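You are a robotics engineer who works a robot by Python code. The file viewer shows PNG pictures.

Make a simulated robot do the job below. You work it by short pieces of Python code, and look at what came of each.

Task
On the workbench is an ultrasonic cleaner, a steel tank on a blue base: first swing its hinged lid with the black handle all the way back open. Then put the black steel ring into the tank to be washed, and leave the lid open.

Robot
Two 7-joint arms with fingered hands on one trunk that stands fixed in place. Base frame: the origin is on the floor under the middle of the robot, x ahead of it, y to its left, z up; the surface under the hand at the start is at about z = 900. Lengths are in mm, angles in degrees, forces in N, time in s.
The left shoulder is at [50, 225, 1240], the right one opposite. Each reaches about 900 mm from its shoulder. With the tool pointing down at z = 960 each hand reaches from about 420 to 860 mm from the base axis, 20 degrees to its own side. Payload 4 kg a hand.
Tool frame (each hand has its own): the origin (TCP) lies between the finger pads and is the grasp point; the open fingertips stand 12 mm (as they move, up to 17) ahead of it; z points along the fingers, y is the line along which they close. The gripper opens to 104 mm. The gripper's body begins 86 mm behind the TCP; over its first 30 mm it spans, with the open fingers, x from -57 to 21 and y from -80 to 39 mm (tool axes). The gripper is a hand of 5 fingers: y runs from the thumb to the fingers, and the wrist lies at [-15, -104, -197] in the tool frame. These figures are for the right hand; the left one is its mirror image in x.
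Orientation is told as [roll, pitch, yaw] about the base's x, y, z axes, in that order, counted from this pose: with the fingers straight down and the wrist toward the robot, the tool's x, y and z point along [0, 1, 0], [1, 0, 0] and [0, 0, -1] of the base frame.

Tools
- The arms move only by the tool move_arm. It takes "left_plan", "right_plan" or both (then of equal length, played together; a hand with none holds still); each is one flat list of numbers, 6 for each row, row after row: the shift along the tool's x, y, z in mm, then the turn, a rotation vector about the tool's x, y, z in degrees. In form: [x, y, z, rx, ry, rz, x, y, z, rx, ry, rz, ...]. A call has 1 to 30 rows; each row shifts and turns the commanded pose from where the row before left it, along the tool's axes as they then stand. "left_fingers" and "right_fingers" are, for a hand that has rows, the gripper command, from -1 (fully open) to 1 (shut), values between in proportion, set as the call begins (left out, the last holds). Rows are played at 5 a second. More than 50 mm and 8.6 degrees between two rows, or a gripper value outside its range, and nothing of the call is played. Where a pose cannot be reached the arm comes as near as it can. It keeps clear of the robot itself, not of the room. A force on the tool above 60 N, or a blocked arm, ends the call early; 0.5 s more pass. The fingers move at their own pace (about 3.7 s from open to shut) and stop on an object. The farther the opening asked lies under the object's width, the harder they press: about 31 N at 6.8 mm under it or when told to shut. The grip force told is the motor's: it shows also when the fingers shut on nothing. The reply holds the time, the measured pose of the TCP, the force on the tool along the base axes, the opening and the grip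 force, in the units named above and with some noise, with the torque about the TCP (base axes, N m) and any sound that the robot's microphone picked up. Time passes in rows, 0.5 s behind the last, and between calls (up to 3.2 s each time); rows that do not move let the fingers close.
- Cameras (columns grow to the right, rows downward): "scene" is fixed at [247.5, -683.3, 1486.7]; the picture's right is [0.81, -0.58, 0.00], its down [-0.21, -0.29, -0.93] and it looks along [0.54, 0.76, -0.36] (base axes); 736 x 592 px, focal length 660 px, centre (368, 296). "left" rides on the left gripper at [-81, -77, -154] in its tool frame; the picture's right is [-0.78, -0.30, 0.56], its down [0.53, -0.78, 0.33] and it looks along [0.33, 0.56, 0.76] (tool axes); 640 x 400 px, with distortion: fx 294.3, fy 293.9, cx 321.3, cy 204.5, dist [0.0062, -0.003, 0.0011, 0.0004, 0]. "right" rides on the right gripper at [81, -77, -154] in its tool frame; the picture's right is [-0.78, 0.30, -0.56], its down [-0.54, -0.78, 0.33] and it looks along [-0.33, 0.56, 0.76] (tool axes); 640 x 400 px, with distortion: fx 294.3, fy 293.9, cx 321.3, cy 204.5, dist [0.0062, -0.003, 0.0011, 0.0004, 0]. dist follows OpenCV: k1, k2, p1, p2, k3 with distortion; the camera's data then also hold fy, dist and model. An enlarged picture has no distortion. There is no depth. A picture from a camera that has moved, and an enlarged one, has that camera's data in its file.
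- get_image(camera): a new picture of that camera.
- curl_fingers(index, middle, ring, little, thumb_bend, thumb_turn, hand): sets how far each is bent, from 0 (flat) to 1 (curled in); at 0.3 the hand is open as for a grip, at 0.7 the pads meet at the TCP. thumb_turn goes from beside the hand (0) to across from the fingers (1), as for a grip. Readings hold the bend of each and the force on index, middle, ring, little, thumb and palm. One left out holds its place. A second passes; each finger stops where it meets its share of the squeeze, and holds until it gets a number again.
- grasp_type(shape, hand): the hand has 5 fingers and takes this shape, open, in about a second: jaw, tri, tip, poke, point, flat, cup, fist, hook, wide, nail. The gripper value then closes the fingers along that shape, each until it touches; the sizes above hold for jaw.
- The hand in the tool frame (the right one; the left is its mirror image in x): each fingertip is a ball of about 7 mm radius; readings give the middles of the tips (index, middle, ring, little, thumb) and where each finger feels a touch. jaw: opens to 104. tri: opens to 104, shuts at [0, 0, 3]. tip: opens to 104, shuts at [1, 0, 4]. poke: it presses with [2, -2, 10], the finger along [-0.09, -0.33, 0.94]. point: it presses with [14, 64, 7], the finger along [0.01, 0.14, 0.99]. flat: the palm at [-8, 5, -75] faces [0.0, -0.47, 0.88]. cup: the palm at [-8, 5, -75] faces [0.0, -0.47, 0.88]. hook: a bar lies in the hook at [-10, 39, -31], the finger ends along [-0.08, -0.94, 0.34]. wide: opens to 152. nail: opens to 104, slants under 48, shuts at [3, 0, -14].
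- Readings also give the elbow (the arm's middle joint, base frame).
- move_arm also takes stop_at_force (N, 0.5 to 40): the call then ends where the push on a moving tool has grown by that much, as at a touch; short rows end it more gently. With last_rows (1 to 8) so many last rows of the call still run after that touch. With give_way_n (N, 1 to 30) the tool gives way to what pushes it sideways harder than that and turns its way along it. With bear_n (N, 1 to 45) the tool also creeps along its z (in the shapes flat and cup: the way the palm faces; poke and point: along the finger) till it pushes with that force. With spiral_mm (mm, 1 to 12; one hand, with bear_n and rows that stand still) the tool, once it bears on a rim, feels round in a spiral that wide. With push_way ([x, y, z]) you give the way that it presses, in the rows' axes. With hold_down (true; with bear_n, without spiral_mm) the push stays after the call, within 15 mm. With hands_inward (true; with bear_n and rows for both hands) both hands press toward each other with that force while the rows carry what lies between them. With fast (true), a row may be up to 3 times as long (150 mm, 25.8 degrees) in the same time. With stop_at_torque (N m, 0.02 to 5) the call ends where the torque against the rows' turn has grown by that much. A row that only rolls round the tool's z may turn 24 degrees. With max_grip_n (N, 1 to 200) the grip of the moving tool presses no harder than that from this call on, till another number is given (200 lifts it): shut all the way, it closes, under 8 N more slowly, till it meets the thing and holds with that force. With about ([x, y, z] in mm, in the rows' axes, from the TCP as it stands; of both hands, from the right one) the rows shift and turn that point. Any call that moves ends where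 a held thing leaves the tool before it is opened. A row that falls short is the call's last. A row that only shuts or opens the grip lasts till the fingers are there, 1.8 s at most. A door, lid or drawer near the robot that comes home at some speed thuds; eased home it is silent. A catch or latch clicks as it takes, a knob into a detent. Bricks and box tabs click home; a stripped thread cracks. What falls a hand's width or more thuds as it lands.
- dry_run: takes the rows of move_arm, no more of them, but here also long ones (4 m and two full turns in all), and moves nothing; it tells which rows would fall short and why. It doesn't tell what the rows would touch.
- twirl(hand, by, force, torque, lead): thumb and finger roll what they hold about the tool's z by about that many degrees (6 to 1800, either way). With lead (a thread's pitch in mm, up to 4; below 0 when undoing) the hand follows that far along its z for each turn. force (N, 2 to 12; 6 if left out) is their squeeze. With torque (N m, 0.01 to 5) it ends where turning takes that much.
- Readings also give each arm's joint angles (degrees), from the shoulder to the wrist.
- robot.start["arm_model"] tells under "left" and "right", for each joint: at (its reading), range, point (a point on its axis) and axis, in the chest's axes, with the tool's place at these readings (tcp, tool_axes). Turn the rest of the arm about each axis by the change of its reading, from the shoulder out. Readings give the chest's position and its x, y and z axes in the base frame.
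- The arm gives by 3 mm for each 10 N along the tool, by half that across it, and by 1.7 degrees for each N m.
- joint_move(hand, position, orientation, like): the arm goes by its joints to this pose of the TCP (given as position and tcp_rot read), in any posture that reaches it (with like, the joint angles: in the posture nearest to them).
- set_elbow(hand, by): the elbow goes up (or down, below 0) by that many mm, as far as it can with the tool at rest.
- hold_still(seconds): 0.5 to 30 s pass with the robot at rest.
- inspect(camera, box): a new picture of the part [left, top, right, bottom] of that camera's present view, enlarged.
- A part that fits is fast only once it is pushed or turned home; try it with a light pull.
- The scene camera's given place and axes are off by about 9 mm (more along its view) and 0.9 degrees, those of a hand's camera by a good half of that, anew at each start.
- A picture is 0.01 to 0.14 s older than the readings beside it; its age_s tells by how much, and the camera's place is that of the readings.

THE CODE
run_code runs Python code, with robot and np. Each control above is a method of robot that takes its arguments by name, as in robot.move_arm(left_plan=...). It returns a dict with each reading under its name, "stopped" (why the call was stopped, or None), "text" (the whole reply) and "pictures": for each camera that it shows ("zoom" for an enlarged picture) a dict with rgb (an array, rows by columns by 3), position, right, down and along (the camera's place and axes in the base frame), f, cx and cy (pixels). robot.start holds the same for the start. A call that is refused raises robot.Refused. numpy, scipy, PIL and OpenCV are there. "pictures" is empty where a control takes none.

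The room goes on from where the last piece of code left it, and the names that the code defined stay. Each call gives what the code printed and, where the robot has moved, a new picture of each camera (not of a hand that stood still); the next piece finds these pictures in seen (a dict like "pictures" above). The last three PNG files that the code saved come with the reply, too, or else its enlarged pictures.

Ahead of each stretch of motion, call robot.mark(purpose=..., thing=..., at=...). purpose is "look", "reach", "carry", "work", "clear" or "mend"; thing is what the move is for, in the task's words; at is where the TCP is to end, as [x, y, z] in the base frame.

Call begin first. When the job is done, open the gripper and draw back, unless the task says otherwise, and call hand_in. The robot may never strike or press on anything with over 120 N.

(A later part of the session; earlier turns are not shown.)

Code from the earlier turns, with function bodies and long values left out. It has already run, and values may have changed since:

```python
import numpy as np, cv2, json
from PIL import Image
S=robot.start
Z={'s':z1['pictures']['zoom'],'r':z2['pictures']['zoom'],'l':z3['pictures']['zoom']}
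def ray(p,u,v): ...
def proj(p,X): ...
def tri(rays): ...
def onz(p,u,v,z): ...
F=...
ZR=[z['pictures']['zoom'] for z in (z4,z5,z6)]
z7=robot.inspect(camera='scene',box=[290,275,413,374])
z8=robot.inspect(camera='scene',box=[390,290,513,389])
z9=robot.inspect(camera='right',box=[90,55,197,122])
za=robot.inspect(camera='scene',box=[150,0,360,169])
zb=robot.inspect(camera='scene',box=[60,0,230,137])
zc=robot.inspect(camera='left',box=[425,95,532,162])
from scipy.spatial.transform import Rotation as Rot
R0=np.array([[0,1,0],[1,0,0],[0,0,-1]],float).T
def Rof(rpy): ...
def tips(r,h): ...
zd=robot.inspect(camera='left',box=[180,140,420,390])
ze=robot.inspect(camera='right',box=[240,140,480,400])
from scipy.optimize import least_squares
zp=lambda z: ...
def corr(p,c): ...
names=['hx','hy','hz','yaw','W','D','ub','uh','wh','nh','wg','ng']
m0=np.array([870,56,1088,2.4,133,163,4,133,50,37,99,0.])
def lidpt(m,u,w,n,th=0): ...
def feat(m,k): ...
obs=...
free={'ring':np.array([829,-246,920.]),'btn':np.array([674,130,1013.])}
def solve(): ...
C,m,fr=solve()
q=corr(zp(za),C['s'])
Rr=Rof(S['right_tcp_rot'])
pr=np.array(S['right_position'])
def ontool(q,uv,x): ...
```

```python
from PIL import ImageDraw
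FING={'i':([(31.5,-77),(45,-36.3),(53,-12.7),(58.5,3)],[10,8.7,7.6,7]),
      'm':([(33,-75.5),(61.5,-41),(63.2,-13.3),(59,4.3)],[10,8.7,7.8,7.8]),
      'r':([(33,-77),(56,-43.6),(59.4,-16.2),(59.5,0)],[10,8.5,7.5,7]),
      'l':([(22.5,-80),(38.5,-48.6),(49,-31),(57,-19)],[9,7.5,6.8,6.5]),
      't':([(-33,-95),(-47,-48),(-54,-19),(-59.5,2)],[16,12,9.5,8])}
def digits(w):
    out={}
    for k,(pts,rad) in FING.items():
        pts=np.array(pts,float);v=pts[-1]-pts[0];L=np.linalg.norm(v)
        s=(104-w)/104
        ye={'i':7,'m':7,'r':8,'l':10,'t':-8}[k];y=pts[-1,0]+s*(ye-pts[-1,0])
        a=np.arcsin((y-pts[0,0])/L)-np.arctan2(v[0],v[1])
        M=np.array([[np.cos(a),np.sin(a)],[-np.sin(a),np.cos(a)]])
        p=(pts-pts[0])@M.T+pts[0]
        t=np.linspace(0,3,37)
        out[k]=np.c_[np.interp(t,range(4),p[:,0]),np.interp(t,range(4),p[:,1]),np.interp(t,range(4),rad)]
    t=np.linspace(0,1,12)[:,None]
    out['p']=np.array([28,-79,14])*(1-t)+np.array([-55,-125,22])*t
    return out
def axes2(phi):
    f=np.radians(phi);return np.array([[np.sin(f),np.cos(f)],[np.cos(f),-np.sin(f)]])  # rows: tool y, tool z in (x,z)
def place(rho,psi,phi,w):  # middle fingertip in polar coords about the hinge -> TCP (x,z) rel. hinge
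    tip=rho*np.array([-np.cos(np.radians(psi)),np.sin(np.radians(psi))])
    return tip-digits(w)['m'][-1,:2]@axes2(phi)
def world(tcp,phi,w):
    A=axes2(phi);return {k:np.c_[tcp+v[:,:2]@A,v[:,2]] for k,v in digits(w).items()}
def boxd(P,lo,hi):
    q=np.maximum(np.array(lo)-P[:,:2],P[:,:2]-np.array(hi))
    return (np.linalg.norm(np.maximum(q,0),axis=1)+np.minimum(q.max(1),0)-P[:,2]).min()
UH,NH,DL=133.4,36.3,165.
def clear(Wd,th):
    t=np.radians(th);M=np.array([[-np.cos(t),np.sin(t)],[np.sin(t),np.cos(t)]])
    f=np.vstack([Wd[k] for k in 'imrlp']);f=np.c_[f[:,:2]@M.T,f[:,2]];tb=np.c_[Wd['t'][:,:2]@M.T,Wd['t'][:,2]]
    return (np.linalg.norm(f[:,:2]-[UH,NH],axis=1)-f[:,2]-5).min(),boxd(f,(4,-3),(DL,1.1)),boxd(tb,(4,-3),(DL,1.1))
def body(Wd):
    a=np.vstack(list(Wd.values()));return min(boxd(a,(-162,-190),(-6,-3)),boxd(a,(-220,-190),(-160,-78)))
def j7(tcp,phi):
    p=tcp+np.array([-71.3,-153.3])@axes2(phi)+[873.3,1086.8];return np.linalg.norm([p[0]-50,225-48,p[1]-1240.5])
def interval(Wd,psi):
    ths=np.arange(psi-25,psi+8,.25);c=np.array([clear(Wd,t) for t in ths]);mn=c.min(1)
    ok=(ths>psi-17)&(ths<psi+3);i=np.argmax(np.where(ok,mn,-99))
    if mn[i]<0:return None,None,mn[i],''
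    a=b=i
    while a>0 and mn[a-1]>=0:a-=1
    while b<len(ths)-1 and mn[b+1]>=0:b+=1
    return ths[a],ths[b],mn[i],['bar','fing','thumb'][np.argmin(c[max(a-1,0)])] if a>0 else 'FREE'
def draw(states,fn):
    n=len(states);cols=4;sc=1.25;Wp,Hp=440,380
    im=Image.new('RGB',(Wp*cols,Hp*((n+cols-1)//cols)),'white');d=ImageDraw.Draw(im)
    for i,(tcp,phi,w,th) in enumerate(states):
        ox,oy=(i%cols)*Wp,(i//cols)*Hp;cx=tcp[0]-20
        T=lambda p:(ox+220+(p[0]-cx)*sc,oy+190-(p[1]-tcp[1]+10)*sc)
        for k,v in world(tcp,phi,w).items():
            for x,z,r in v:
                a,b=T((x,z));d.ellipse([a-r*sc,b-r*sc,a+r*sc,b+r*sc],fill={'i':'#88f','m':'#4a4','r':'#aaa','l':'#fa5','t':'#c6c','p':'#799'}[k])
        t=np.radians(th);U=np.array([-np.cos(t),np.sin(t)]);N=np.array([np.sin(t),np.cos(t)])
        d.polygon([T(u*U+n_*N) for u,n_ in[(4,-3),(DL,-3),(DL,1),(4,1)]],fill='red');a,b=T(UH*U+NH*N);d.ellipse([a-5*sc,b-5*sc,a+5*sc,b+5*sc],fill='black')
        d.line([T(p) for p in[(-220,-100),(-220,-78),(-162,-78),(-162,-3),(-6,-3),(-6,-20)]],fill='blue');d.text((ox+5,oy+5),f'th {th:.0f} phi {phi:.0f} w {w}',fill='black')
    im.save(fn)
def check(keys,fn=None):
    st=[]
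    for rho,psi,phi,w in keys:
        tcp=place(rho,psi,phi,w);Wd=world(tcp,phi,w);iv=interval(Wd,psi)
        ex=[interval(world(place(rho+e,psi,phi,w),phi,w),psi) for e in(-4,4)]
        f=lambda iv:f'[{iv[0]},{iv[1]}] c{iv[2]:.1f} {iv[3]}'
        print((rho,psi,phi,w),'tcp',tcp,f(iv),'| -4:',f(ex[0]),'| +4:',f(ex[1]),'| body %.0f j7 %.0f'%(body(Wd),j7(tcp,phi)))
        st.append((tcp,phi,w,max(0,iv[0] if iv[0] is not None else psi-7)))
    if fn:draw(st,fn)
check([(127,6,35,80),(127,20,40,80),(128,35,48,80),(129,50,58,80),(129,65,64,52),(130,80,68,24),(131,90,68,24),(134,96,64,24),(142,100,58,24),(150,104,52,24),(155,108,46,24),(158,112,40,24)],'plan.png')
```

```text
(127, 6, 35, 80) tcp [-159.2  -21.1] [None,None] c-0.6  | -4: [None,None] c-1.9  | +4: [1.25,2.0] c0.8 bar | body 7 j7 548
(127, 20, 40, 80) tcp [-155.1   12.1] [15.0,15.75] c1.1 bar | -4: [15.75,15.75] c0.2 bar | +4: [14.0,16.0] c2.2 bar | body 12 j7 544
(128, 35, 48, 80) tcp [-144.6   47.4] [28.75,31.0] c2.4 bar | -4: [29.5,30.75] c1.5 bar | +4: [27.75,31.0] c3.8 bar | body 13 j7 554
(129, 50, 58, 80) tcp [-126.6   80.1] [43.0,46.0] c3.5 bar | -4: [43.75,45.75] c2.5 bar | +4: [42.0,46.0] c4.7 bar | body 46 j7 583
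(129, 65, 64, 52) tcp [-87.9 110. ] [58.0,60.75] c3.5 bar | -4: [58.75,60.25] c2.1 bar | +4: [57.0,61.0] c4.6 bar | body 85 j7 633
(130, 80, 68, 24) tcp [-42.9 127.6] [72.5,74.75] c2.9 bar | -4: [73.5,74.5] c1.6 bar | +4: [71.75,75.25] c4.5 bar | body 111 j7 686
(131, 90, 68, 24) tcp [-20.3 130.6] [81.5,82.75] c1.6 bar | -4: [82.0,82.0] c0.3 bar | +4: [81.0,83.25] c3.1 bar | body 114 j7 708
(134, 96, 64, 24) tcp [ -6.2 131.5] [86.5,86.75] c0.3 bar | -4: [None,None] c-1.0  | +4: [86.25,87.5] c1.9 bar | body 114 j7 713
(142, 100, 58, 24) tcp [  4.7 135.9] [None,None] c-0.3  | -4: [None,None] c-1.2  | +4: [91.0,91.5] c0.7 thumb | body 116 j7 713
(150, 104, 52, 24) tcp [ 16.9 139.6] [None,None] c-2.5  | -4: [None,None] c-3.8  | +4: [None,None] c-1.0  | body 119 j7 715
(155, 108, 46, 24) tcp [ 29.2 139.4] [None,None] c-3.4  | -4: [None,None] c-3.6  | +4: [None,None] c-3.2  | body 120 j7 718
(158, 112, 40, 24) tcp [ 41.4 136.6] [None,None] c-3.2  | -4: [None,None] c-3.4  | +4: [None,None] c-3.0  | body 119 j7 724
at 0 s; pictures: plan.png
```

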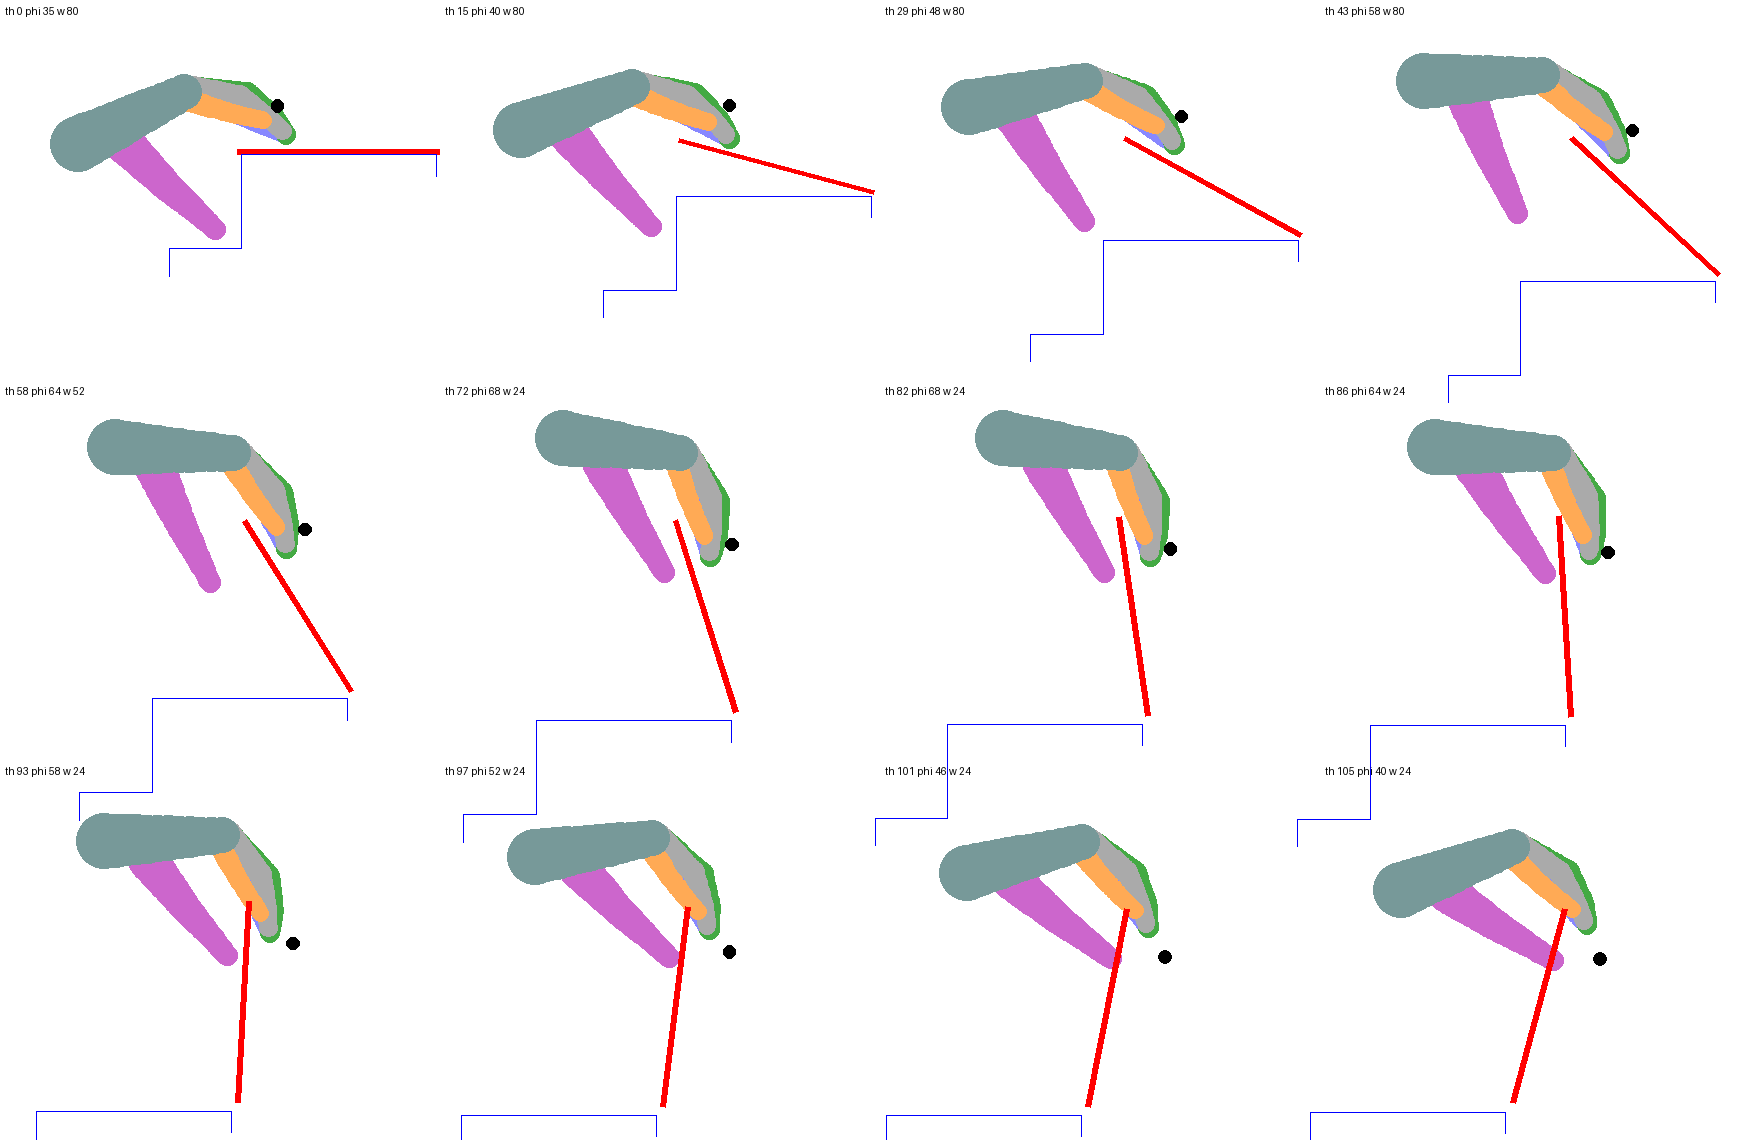

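```python
FING['m']=([(33,-75.5),(63,-42),(64.8,-13.3),(59,4.3)],[10,8.7,7.8,7.6])
print('insertion')
for w in (104,92,80,70):
    for phi in (28,32,36,40,45,50):
        tcp=place(132,6.3,phi,w);Wd=world(tcp,phi,w)
        if body(Wd)>3: print(w,phi,'body %.1f'%body(Wd),np.round(clear(Wd,0),1),interval(Wd,6.3))
print('late')
for w in (30,38,46):
  for rho,psi,phi in [(133,90,73),(134,95,69),(140,99,64),(148,103,58),(156,107,52),(160,111,45),(160,115,36),(160,119,28)]:
    tcp=place(rho,psi,phi,w);Wd=world(tcp,phi,w);print(w,rho,psi,phi,interval(Wd,psi),round(j7(tcp,phi)))
AM=S['arm_model']
def fk(h,q):
    a=AM[h];R=np.eye(3);t=np.zeros(3);pts=[]
    for i in range(7):
        p=np.array(a['point'][i]);ax=np.array(a['axis'][i]);ax=ax/np.linalg.norm(ax)
        pts.append(R@p+t)
        Ri=Rot.from_rotvec(ax*np.radians(q[i]-a['at'][i])).as_matrix()
        t=R@(p-Ri@p)+t;R=R@Ri
    o=np.array([0,0,1240.])
    return R@np.array(a['tcp'])+t+o,R@np.array(a['tool_axes']).T,np.array(pts)+o
for e in (2,10,20,30,40):
    q=list(AM['left']['at']);q[3]=e;q[5]=0;_,_,pts=fk('left',q);print(e,np.linalg.norm(pts[5]-pts[1]),np.linalg.norm(pts[6]-pts[1]))
# blue base front top edge, tank wall
Zc={c:corr(Z[c],C[c]) for c in 'srl'}
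print('blue FR top',tri([ray(Zc['s'],314,445),ray(Zc['r'],335,341),ray(Zc['l'],554,211)]))
print('blue FL top',tri([ray(Zc['s'],81,267),ray(Zc['r'],59,196),ray(Zc['l'],298,362)]))
print('tank wall at blue, left',tri([ray(Zc['s'],150,247),ray(Zc['r'],106,165),ray(Zc['l'],272,324)]))
```

```text
insertion
104 50 body 9.9 [-6.2  5.8 67.2] (None, None, np.float64(-0.6415927813988915), '')
92 40 body 4.5 [-4.5  5.8 57.8] (np.float64(2.3000000000000007), np.float64(2.3000000000000007), np.float64(0.48325293741093667), 'bar')
92 45 body 9.9 [-6.   5.8 57.5] (None, None, np.float64(-0.6415927813988915), '')
92 50 body 9.9 [-7.5  5.8 57.5] (None, None, np.float64(-1.6019259051498294), '')
80 32 body 5.7 [-3.3  5.8 49.2] (np.float64(1.8000000000000007), np.float64(2.3000000000000007), np.float64(1.0823207057926982), 'bar')
80 36 body 9.6 [-4.5  5.8 48.5] (np.float64(2.3000000000000007), np.float64(2.3000000000000007), np.float64(0.4184156749234127), 'bar')
80 40 body 9.9 [-5.8  5.8 47.9] (None, None, np.float64(-0.4334681443014645), '')
80 45 body 9.9 [-7.2  5.8 47.4] (None, None, np.float64(-1.2907900700973416), '')
80 50 body 9.9 [-9.   5.8 47.2] (None, None, np.float64(-2.3921656986565054), '')
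70 28 body 3.5 [-3.1  5.8 41.8] (np.float64(1.5500000000000007), np.float64(2.3000000000000007), np.float64(1.0823207057926982), 'bar')
70 32 body 8.5 [-4.4  5.8 40.8] (np.float64(2.0500000000000007), np.float64(2.3000000000000007), np.float64(0.5078545342245384), 'bar')
70 36 body 9.9 [-5.6  5.8 39.9] (None, None, np.float64(-0.2450492097929029), '')
70 40 body 9.9 [-6.8  5.8 39.1] (None, None, np.float64(-1.199581154110846), '')
70 45 body 9.9 [-8.4  5.8 38.5] (None, None, np.float64(-2.200273525306782), '')
70 50 body 9.9 [-10.2   5.8  38.1] (None, None, np.float64(-3.4413591884151877), '')
late
30 133 90 73 (np.float64(81.75), np.float64(83.75), np.float64(2.614775455776189), 'bar') 717
30 134 95 69 (np.float64(86.0), np.float64(86.75), np.float64(1.2067013234537516), 'bar') 719
30 140 99 64 (np.float64(89.0), np.float64(90.0), np.float64(1.3987979988785089), 'bar') 719
30 148 103 58 (np.float64(92.5), np.float64(94.25), np.float64(2.1043500866294824), 'thumb') 719
30 156 107 52 (np.float64(99.25), np.float64(99.25), np.float64(0.1327690122842533), 'thumb') 721
30 160 111 45 (None, None, np.float64(-2.9234994365849953), '') 724
30 160 115 36 (None, None, np.float64(-2.9234994365849527), '') 728
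30 160 119 28 (None, None, np.float64(-3.5998156522894798), '') 737
38 133 90 73 (np.float64(81.5), np.float64(83.25), np.float64(2.519439325737755), 'bar') 713
38 134 95 69 (np.float64(85.75), np.float64(86.25), np.float64(0.9021169688006614), 'bar') 715
38 140 99 64 (np.float64(89.0), np.float64(89.5), np.float64(0.7974521809631412), 'bar') 715
38 148 103 58 (np.float64(91.0), np.float64(93.75), np.float64(2.6960499364586816), 'bar') 715
38 156 107 52 (np.float64(96.5), np.float64(98.75), np.float64(2.2497714688389845), 'thumb') 718
38 160 111 45 (None, None, np.float64(-1.92379147327925), '') 721
38 160 115 36 (None, None, np.float64(-2.9234994365849527), '') 725
38 160 119 28 (None, None, np.float64(-4.011953186019011), '') 735
46 133 90 73 (np.float64(81.25), np.float64(82.75), np.float64(1.9751339239172303), 'bar') 710
46 134 95 69 (np.float64(85.5), np.float64(85.75), np.float64(0.5160071231075243), 'bar') 711
46 140 99 64 (np.float64(89.0), np.float64(89.0), np.float64(0.1965124811928476), 'bar') 711
46 148 103 58 (np.float64(91.0), np.float64(93.25), np.float64(2.2208351028132114), 'bar') 711
46 156 107 52 (np.float64(93.75), np.float64(98.25), np.float64(4.437690650536398), 'thumb') 714
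46 160 111 45 (None, None, np.float64(-0.6413553093560056), '') 718
46 160 115 36 (None, None, np.float64(-2.9234994365849527), '') 723
46 160 119 28 (None, None, np.float64(-4.459749096329603), '') 733
2 680.6279739790687 735.6794180798984
10 680.9377105796825 735.7905178552298
20 676.6650424168765 730.9015284766327
30 667.2470473709518 720.4629908369259
40 652.7555964709484 704.5549272415161
blue FR top (array([662.6, -86.7, 998. ]), [1.4, 2.2, 0.9])
blue FL top (array([652.4, 176.6, 999. ]), [1.2, 0.6, 1.0])
tank wall at blue, left (array([706. , 177.7, 996.6]), [1.4, 0.8, 1.1])
at 0 s; pictures: none, as the robot has not moved
```

```python
from scipy.spatial.transform import Slerp
from scipy.interpolate import PchipInterpolator
def body(Wd):
    a=np.vstack(list(Wd.values()));return min(boxd(a,(-162,-190),(-6,-3)),boxd(a,(-220,-190),(-160,-86)))
def j7(tcp,phi):
    p=tcp+np.array([-71.3,-153.3])@axes2(phi)+[873.3,1086.8];return np.linalg.norm([p[0]-50,225-53,p[1]-1240.5])
KEYS=[(138,6,29,80),(135,10,30,80),(133,16,32,80),(131.5,26,38,80),(131,36,47,80),(131,50,58,80),(131,70,72,54),(134,90,76,54),(140,98,71,54),(149,104,63,54),(157,109,54,54),(162,114,44,54)]
check(KEYS,'plan.png')
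def pose3(tcp,phi,lat=-11):
    Rz=Rot.from_euler('z',m[3],degrees=True).as_matrix();f=np.radians(phi)
    R=Rz@np.array([[0,1,0],[np.sin(f),0,np.cos(f)],[np.cos(f),0,-np.sin(f)]]).T
    return m[:3]+[0,0,m[11]]+Rz@np.array([tcp[0],lat,tcp[1]]),R
def kp(k): return pose3(place(*k),k[2])
cmd={'left':(np.array([551.4,227,1393.2]),Rof([0,0,0])),'right':(np.array([488,-191.4,1422.6]),Rof([0,0,0]))}
def rows(start,poses):
    p,R=start;out=[]
    for q,Q in poses:
        out+=list(R.T@(q-p))+list(np.degrees(Rot.from_matrix(R.T@Q).as_rotvec()));p,R=q,Q
    return [float(x) for x in out]
pre=pose3(place(138,6,29,80)+[-32,7],30)
print(pre[0])
d=robot.dry_run(left_plan=rows(cmd['left'],[pre]+[kp(k) for k in KEYS]));print(d['text'])
```

```text
(138, 6, 29, 80) tcp [-166.4  -23.2] [-1.5,2.25] c3.9 bar | -4: [0.25,2.25] c2.1 bar | +4: [-3.25,2.25] c5.8 bar | body 10 j7 543
(135, 10, 30, 80) tcp [-162.7  -13.6] [3.5,6.25] c3.1 bar | -4: [4.75,6.0] c1.6 bar | +4: [1.75,6.25] c4.8 bar | body 13 j7 543
(133, 16, 32, 80) tcp [-158.9    0.6] [9.5,12.0] c2.9 bar | -4: [10.75,12.0] c1.4 bar | +4: [8.25,12.25] c4.4 bar | body 10 j7 542
(131.5, 26, 38, 80) tcp [-152.8   25.1] [19.5,22.0] c3.0 bar | -4: [20.5,22.0] c1.9 bar | +4: [18.25,22.25] c4.5 bar | body 9 j7 542
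(131, 36, 47, 80) tcp [-145.3   50.3] [29.5,32.0] c3.0 bar | -4: [30.5,32.0] c1.8 bar | +4: [28.25,32.25] c4.4 bar | body 15 j7 550
(131, 50, 58, 80) tcp [-127.9   81.6] [43.0,46.0] c3.4 bar | -4: [44.0,46.0] c2.4 bar | +4: [42.0,46.0] c4.8 bar | body 48 j7 580
(131, 70, 72, 54) tcp [-79.7 120.6] [63.5,66.0] c3.0 bar | -4: [64.5,66.0] c1.8 bar | +4: [62.25,66.25] c4.4 bar | body 100 j7 658
(134, 90, 76, 54) tcp [-35.  133.9] [81.25,83.25] c2.9 bar | -4: [81.75,82.5] c1.3 bar | +4: [80.5,83.75] c4.4 bar | body 115 j7 712
(140, 98, 71, 54) tcp [-15.4 135.5] [88.0,89.5] c2.0 bar | -4: [88.25,88.5] c0.5 bar | +4: [87.5,90.5] c3.8 bar | body 114 j7 719
(149, 104, 63, 54) tcp [  1.9 136.6] [91.5,95.0] c3.4 bar | -4: [93.25,93.75] c0.7 bar | +4: [83.25,96.25] c6.4 thumb | body 111 j7 718
(157, 109, 54, 54) tcp [ 18.7 135.3] [92.5,100.0] c7.1 thumb | -4: [92.0,98.25] c3.4 thumb | +4: [93.25,102.0] c8.3 thumb | body 105 j7 718
(162, 114, 44, 54) tcp [ 36.2 129.4] [None,None] c-1.2  | -4: [None,None] c-3.0  | +4: [105.75,106.75] c0.8 thumb | body 98 j7 721
[ 675.5   35.6 1070.6]
left hand would fall short: row 1, 2, 3, 4 (row 1: joint 3, 5 at its end (1 is at the shoulder); short by 48.0 mm and 8.0 degrees; another posture of the arm reaches the last pose)
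left fingertips at the last pose, as now bent (base frame): [[953.0, 40.0, 1256.0], [953.0, 57.0, 1256.0], [951.0, 73.0, 1259.0], [934.0, 88.0, 1270.0], [870.0, 43.0, 1172.0]]
at 0 s; pictures: scene, plan.png
```

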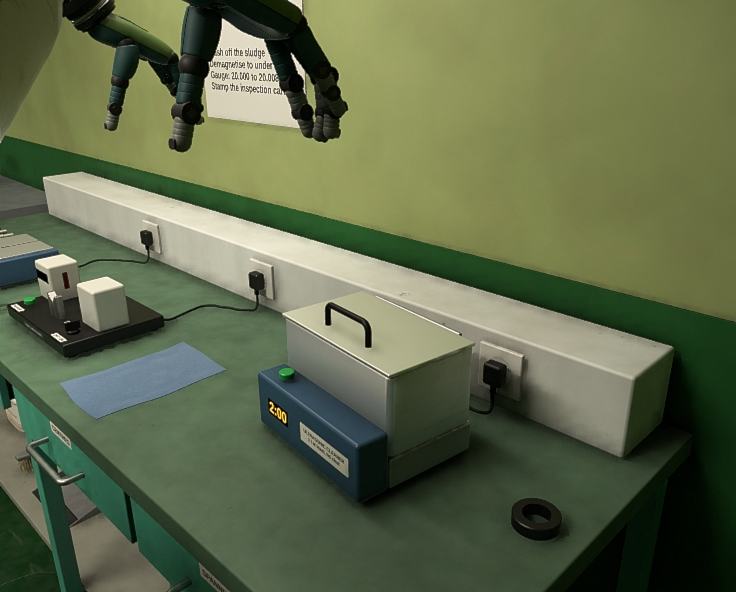

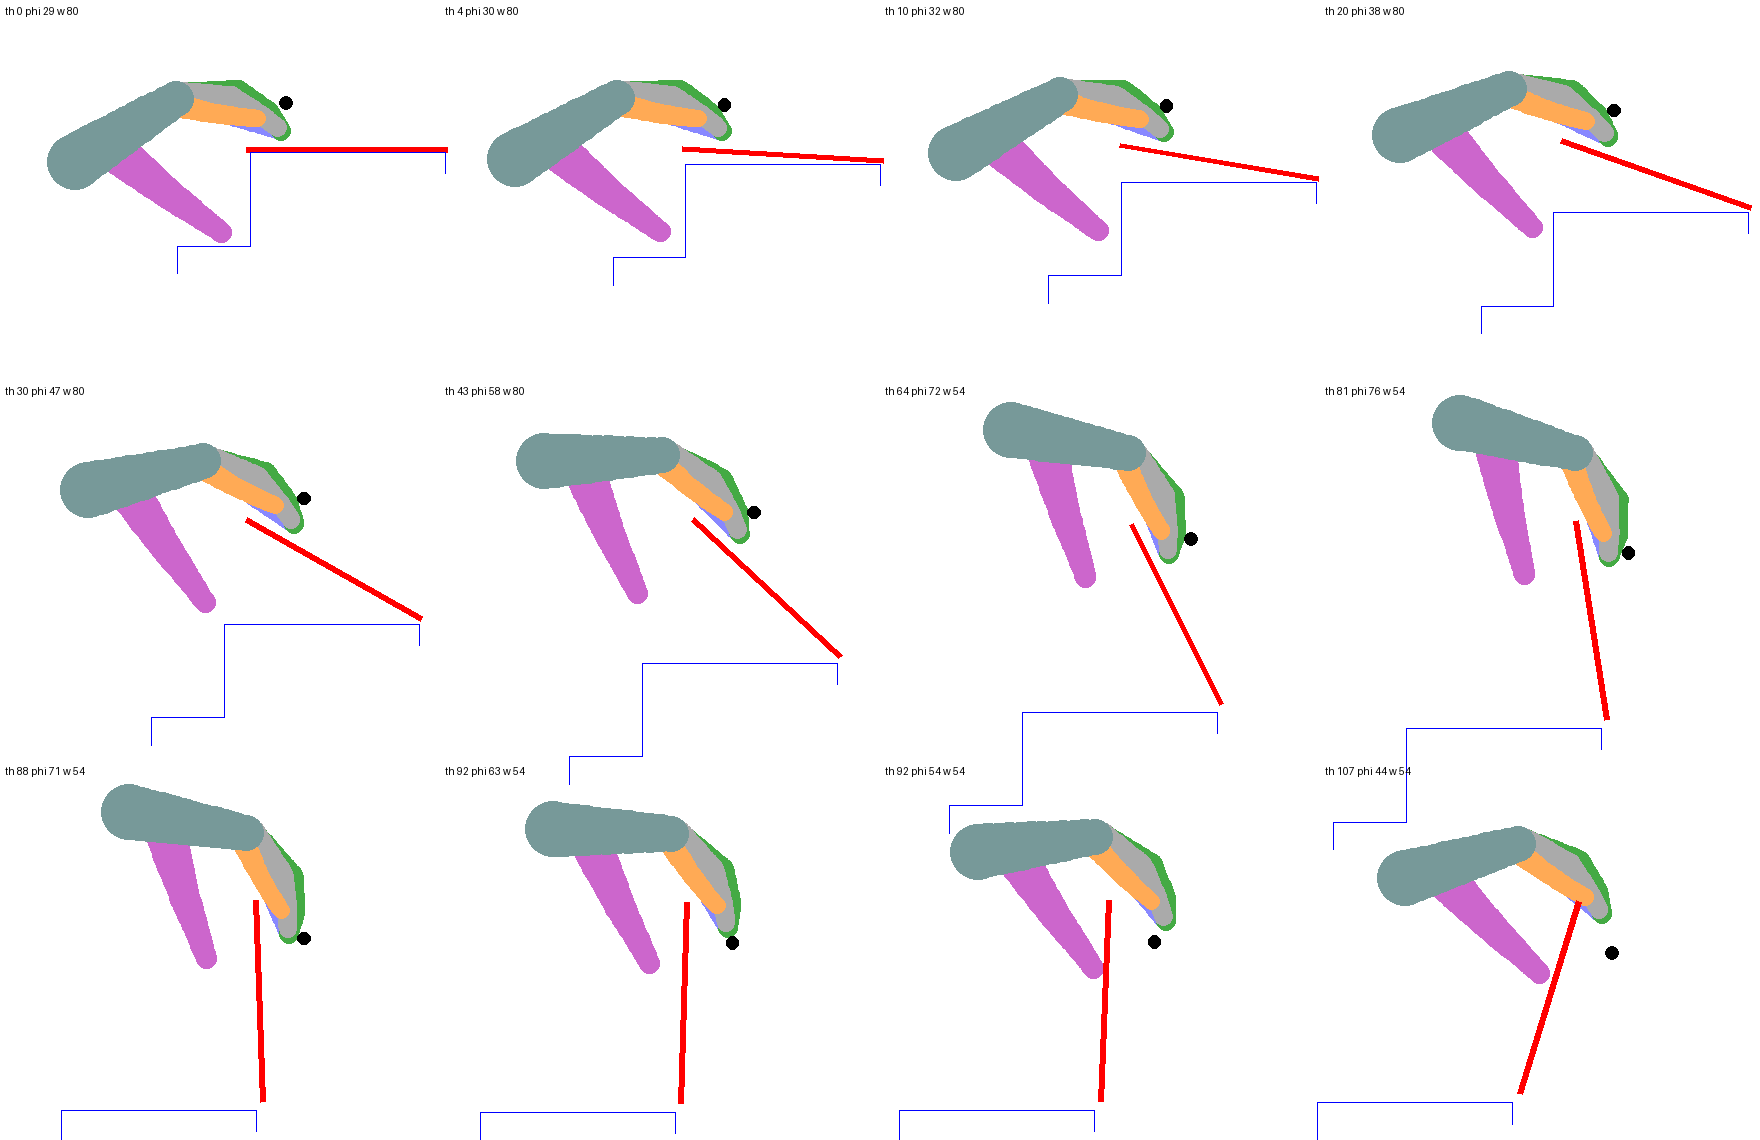

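```python
def j7(tcp,phi):
    p=tcp+np.array([-104.4,-197.3])@axes2(phi)+[873.3,1086.8];return np.linalg.norm([p[0]-50,225-52,p[1]-1240.5])
print([round(j7(place(*k),k[2])) for k in KEYS])
def ik(h,P,R,q0,ez=None):
    lim=np.array(AM[h]['range'])
    def r(q):
        p,Q,pts=fk(h,q)
        U,_,Vt=np.linalg.svd(R.T@Q)
        e=list(p-P)+list(200*Rot.from_matrix(U@Vt).as_rotvec())+list(0.002*(q-q0))
        if ez is not None:e.append(0.05*(pts[3,2]-ez))
        return e
    s=least_squares(r,np.clip(q0,lim[:,0]+.1,lim[:,1]-.1),bounds=(lim[:,0],lim[:,1]),max_nfev=60)
    return s.x,np.linalg.norm(r(s.x)[:6]),fk(h,s.x)[2][3]
q0=np.array(AM['left']['at'])
for name,ps in [('pre',pre),('k4',kp(KEYS[4])),('k7',kp(KEYS[7])),('k11',kp(KEYS[11]))]:
  print(name)
  for ez in (1350,1250,1150,1050,980):
    for seed in ([60,40,-90,80,-150,40,-100],[60,40,-90,80,30,-40,80],[60,40,-60,80,150,40,-100]):
        q,e,el=ik('left',*ps,np.array(seed,float),ez)
        if e<1: print('  ',ez,q,round(e,1),el)
```

```text
[498, 497, 494, 491, 499, 533, 621, 678, 681, 675, 669, 669]
pre
   1350 [ 110.7    1.3 -147.    99.6    8.   -88.5  146.9] 0.0 [ 383.5  222.4 1347.8]
   1350 [  88.5   20.8 -115.6   99.5  164.    86.3  -63.7] 0.7 [ 383.1  332.7 1222.4]
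   1250 [  93.5   18.2 -122.1   99.6  -11.5  -87.7  121.7] 0.0 [ 387.8  318.2 1250. ]
   1250 [  88.2   20.9 -115.2   99.5  164.    86.2  -64. ] 0.2 [ 383.   333.  1221.1]
   1150 [ 74.5  24.7 -97.8  99.6 -25.6 -81.3 102.8] 0.0 [ 363.6  353.2 1150. ]
   1150 [ 74.5  24.7 -97.8  99.5 154.4  81.2 -77.2] 0.0 [ 363.6  353.1 1150. ]
   1050 [ 53.7  23.  -72.   99.6 -37.5 -70.7  85.1] 0.0 [ 319.4  344.2 1050. ]
   1050 [ 53.7  23.  -72.   99.5 142.5  70.6 -94.9] 0.0 [ 319.4  344.1 1050. ]
   980 [ 38.5  15.3 -52.   99.6 -45.1 -59.2  70.8] 0.0 [272.2 301.9 980. ]
   980 [  38.5   15.2  -52.    99.5  134.9   59.2 -109.2] 0.0 [272.2 301.9 980. ]
k4
   1350 [ 110.7   16.3 -123.4   91.9 -159.9   64.8  -65.5] 0.0 [ 372.5  307.2 1350. ]
   1350 [ 110.7   16.3 -123.4   92.    20.1  -64.8  114.5] 0.0 [ 372.5  307.3 1350. ]
   1250 [ 102.9   20.2 -112.3   91.9 -164.    67.5  -74.9] 0.6 [ 378.1  328.4 1307.5]
   1250 [ 92.2  22.9 -97.8  92.    9.9 -70.   93.9] 0.0 [ 379.9  343.1 1250. ]
   1150 [ 73.3  21.4 -72.4  92.   -0.7 -71.5  74.3] 0.0 [ 370.4  335.1 1150. ]
   1150 [  51.6    7.2  -40.5   91.9  164.    67.6 -133.9] 0.7 [ 332.8  255.9 1035.2]
   1050 [ 54.5  10.4 -45.2  92.  -13.4 -68.7  50.7] 0.0 [ 340.5  274.1 1050.1]
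   1050 [  51.3    6.9  -39.9   91.9  164.    67.4 -134.5] 0.1 [ 331.9  254.3 1033.7]
   980 [ 40.3 -13.8 -16.1  92.  -27.  -58.2  19.5] 0.0 [283.6 135.9 994.3]
   980 [  40.3  -13.9  -16.    92.   152.9   58.2 -160.5] 0.0 [283.6 135.7 994.4]
k7
   1350 [ 110.2  -10.4 -147.    17.2  -49.9   47.9 -150.6] 0.1 [ 377.1  151.1 1342.2]
   1350 [ 110.2  -10.4 -147.    17.2  130.1  -47.9   29.4] 0.1 [ 377.   151.2 1342.4]
   1250 [  95.2  -10.2  -32.6   18.2 -164.    62.8 -155.8] 0.6 [ 389.6  152.5 1287.9]
   1250 [ 93.7 -15.1   0.3  18.4 -14.4 -62.9  18.1] 0.6 [ 385.9  134.  1281.8]
   1250 [  93.8  -15.4    2.1   18.3  164.    62.8 -162.2] 0.6 [ 385.6  133.  1282.1]
k11
   1350 [ 105.4   -7.7 -147.    28.5 -124.2   24.3  -82.4] 0.2 [ 387.4  167.2 1315.4]
   1350 [ 105.4   -7.7 -147.    28.6   55.8  -24.3   97.6] 0.2 [ 387.4  167.2 1315.5]
   1250 [  92.1   -1.4  -84.9   28.3 -164.    33.6 -108.7] 0.0 [ 399.1  196.8 1254.7]
   1250 [ 91.1  -1.5 -80.8  28.4  13.4 -33.9  69.5] 0.0 [ 399.2  196.3 1250. ]
   1250 [  81.7   -7.7  -33.9   28.   164.    33.5 -132.1] 0.3 [ 394.1  167.3 1206.8]
   1150 [  92.1   -1.4  -84.6   28.3 -164.    33.6 -108.9] 0.2 [ 399.1  196.7 1254.5]
   1150 [ 78.9 -14.7  -3.1  28.7 -35.4 -30.2  33.9] 0.3 [ 385.7  134.9 1194.7]
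   1150 [  79.   -14.8   -3.    28.7  144.5   30.1 -146.1] 0.3 [ 385.7  134.8 1194.8]
   1050 [  92.    -1.4  -84.4   28.2 -164.    33.5 -109.1] 0.4 [ 399.1  196.6 1254.4]
   980 [  92.    -1.4  -84.3   28.2 -164.    33.5 -109.3] 0.6 [ 399.1  196.5 1254.2]
at 0 s; pictures: none, as the robot has not moved
```

```python
def variant(k,yaw=0,roll=0,dx=0,dz=0,lat=-11):
    P,R=pose3(place(*k)+[dx,dz],k[2],lat);t=digits(k[3])['m'][-1];tl=np.array([11,t[0],t[1]]);tip=P+R@tl
    R2=Rot.from_euler('xz',[roll,yaw],degrees=True).as_matrix()@R
    return tip-R2@tl,R2
def best(h,P,R,q0):
    lim=np.array(AM[h]['range'])
    def r(q):
        p,Q,pts=fk(h,q);U,_,Vt=np.linalg.svd(R.T@Q)
        mg=np.minimum(q-lim[:,0],lim[:,1]-q)
        return list(p-P)+list(200*Rot.from_matrix(U@Vt).as_rotvec())+list(0.02*np.maximum(0,15-mg))
    s=least_squares(r,q0,max_nfev=60);q=s.x
    return q,np.minimum(q-lim[:,0],lim[:,1]-q).min()
for phi in (29,36,42):
  for yaw in (-30,-15,0,15):
    for roll in (0,):
        q,mg=best('left',*variant((138,6,phi,80),yaw,roll),np.array([110,5,-140,95,-165,80,-40.]))
        print(phi,yaw,roll,q,round(mg,1))
for roll in (-20,20):
    q,mg=best('left',*variant((138,6,36,80),0,roll),np.array([110,5,-140,95,-165,80,-40.]));print(36,0,roll,q,round(mg,1))
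```

```text
29 -30 0 [ 114.    -0.3 -171.3   92.6 -205.8   75.1    2.1] -41.8
29 -15 0 [ 112.4    1.6 -159.    95.4 -188.6   77.1  -17.2] -24.6
29 0 0 [ 109.3   -1.7 -150.8   92.1 -171.2   84.1  -29.8] -7.2
29 15 0 [ 104.    -5.3 -142.6   83.  -159.2   92.3  -41.3] 4.4
36 -30 0 [ 110.9   20.9 -147.8   95.5 -214.7   54.4  -20.4] -50.7
36 -15 0 [ 112.6   11.2 -148.7   98.3 -189.5   67.4  -29.5] -25.5
36 0 0 [ 111.5    2.7 -145.6   95.  -168.8   77.8  -36. ] -4.8
36 15 0 [ 106.3   -2.3 -138.2   85.8 -155.6   88.   -45.4] 8.4
42 -30 0 [  78.2   40.2  -92.8   96.9 -196.3   29.8  -80.3] -32.3
42 -15 0 [ 110.9   18.7 -139.1   99.7 -186.2   59.5  -42.2] -22.2
42 0 0 [ 112.7    6.4 -141.1   96.4 -165.3   72.6  -42.3] -1.3
42 15 0 [ 107.8    0.3 -134.5   87.3 -151.9   84.4  -49.6] 12.1
36 0 -20 [ 111.4    3.1 -145.1   95.1 -168.3   77.4  -16.8] -4.3
36 0 20 [ 111.6    2.4 -146.2   95.  -169.5   78.1  -55.2] -5.5
at 0 s; pictures: none, as the robot has not moved
```

```python
for phi,yaw in [(50,0),(55,0),(50,8),(55,8),(50,14)]:
    K=[(135,6,phi,156),(132,16,phi+2,156),(131,30,phi+12,156),(131,50,78,156),(131,70,78,105),(134,90,74,54),(141,98,68,54),(149,104,62,54),(157,109,54,54),(166,114,46,54)]
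    ps=[variant(K[0],yaw,0,-35,8)]+[variant(k,yaw*max(0,1-(k[1]-6)/45)) for k in K]
    d=robot.dry_run(left_plan=rows(cmd['left'],ps));print(phi,yaw,d['text'].split('\n')[0])
    print(best('left',*ps[1],np.array([110,5,-140,95,-165,80,-40.])))
```

```text
50 0 every row is in reach
(array([ 110.6,    9. , -137.8,   98.3, -161.2,   69.5,  -47.2]), np.float64(2.755859783994765))
55 0 every row is in reach
(array([ 111.8,   11.2, -134.7,   98.9, -155.9,   65.9,  -52.8]), np.float64(8.149918669862956))
50 8 every row is in reach
(array([ 108.6,    4.8, -134.8,   93.9, -153.2,   76.3,  -49.4]), np.float64(10.792287024488928))
55 8 every row is in reach
(array([ 109.7,    7. , -131.7,   94.6, -148.6,   73.3,  -54.3]), np.float64(15.286960233580828))
50 14 every row is in reach
(array([ 106.3,    2.1, -132. ,   89.5, -148.6,   81.3,  -51.6]), np.float64(15.000000000000028))
at 0 s; pictures: scene
```

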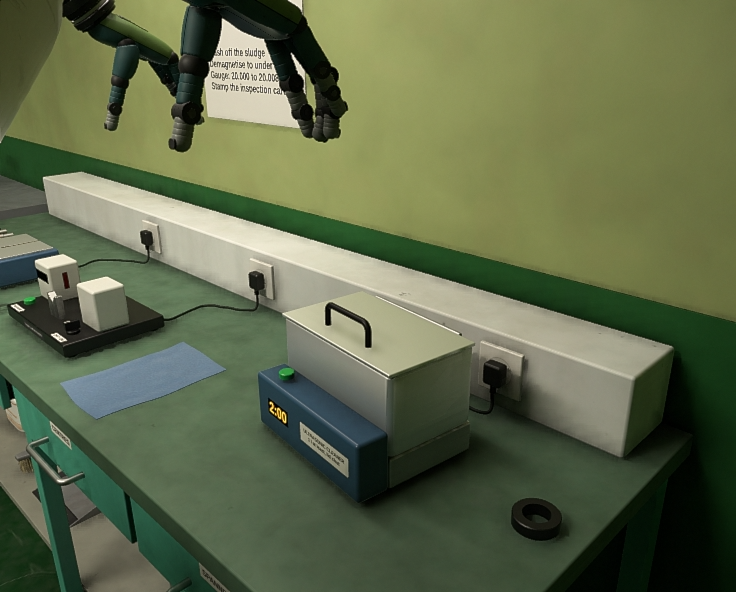

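```python
pre=variant((135,6,50,156),7,0,-28,9)
robot.mark(purpose='reach',thing="lid's black handle",at=[float(x) for x in variant((135,6,50,156),7)[0]])
r=robot.grasp_type(shape='wide',hand='left');print(r['text'])
print({k:v[-1,:2] for k,v in digits(156).items()})
zw=robot.inspect(camera='scene',box=[60,0,230,137])
```

```text
clock: 0.9
left_position: [551.2, 226.8, 1393.6]
left_tcp_rot: [0.0, 0.0, -0.1]
left_ft_force: [-1.2, 0.8, -0.8]
left_ft_torque: [0.01, 0.0, 0.04]
left_width: 149.0
left_finger_force: 0.0
left_shape: wide
left_bend: [0.15, 0.17, 0.16, 0.05, 0.0, 1.0]
left_finger forces: [0.0, 0.1, 0.1, 0.1, 0.0, 0.1]
left_fingertips: [[-6.5, 81.9, -13.6], [10.8, 81.7, -12.1], [27.4, 79.1, -12.9], [45.3, 73.4, -34.1], [0.6, -82.9, -13.2]]
left_joint angles: [127.9, 42.6, -84.7, 84.7, -89.9, 96.0, -137.8]
left_elbow: [264.2, 446.8, 1408.6]
right_position: [488.3, -191.8, 1422.4]
right_tcp_rot: [0.1, 0.1, -0.1]
right_ft_force: [0.3, 0.8, -0.7]
right_ft_torque: [0.0, -0.03, 0.01]
right_width: 103.7
right_finger_force: 0.0
right_shape: jaw
right_bend: [0.3, 0.3, 0.3, 0.3, 0.3, 0.97]
right_finger forces: [0.0, 0.1, 0.0, 0.0, 0.0, 0.0]
right_fingertips: [[6.2, 57.9, 2.3], [-11.1, 58.2, 4.3], [-28.1, 58.2, 0.2], [-42.0, 56.9, -18.7], [-0.1, -58.5, 2.1]]
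right_joint angles: [142.2, 41.6, -94.9, 90.9, 101.4, -95.0, 49.4]
right_elbow: [218.1, -442.9, 1455.1]
chest position: [-0.5, 0.1, 1240.8]
chest axes: [[1.0, 0.0, 0.0], [0.0, 1.0, 0.0], [0.0, 0.0, 1.0]]
{'i': array([ 84.2, -11.1]), 'm': array([85. , -9.6]), 'r': array([ 85.2, -14.5]), 'l': array([ 80.5, -40.7]), 't': array([-85.2,  -9.1]), 'p': array([ -55., -125.])}
at 1 s; pictures: scene, left, 025_zoom.png
```

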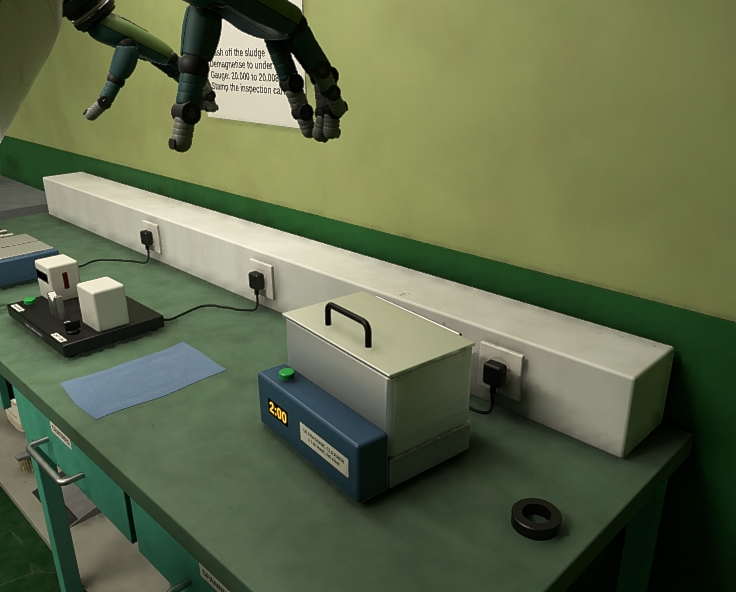

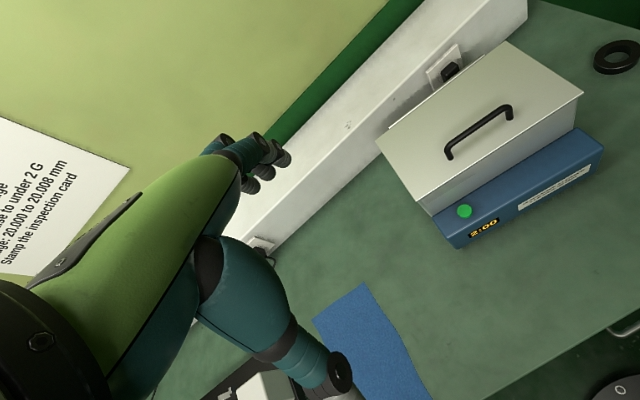

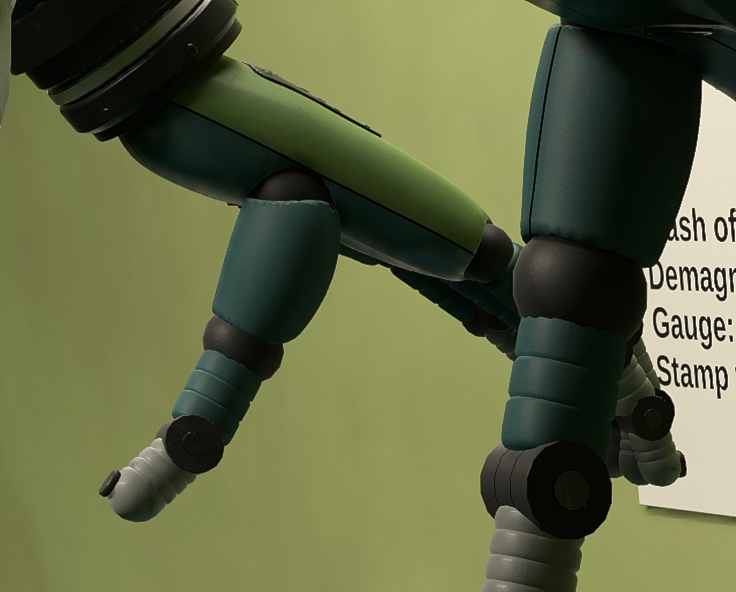

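```python
rw=r
zw1=robot.inspect(camera='scene',box=[140,35,263,134])
zw2=robot.inspect(camera='left',box=[190,128,302,198])
q=corr(zp(zw1),C['s']);Rl=Rof(rw['left_tcp_rot']);pl=np.array(rw['left_position'])
im=cv2.resize(zp(zw1)['rgb'],None,fx=2,fy=2,interpolation=cv2.INTER_CUBIC);im=(255*(im/255.)**0.6).astype(np.uint8)
for t in tips(rw,'left'):
    uv=proj(q,t);rr=7*q['f']/((t-q['position'])@q['along']);cv2.circle(im,tuple(int(round(a*2)) for a in uv),int(rr*2),(255,0,0),1)
Image.fromarray(im).save('w1.png')
im=cv2.resize(zp(zw2)['rgb'],None,fx=2,fy=2,interpolation=cv2.INTER_CUBIC);Image.fromarray((255*(im/255.)**0.6).astype(np.uint8)).save('w2.png')
```

```text
at 1 s; pictures: w1.png, w2.png
```

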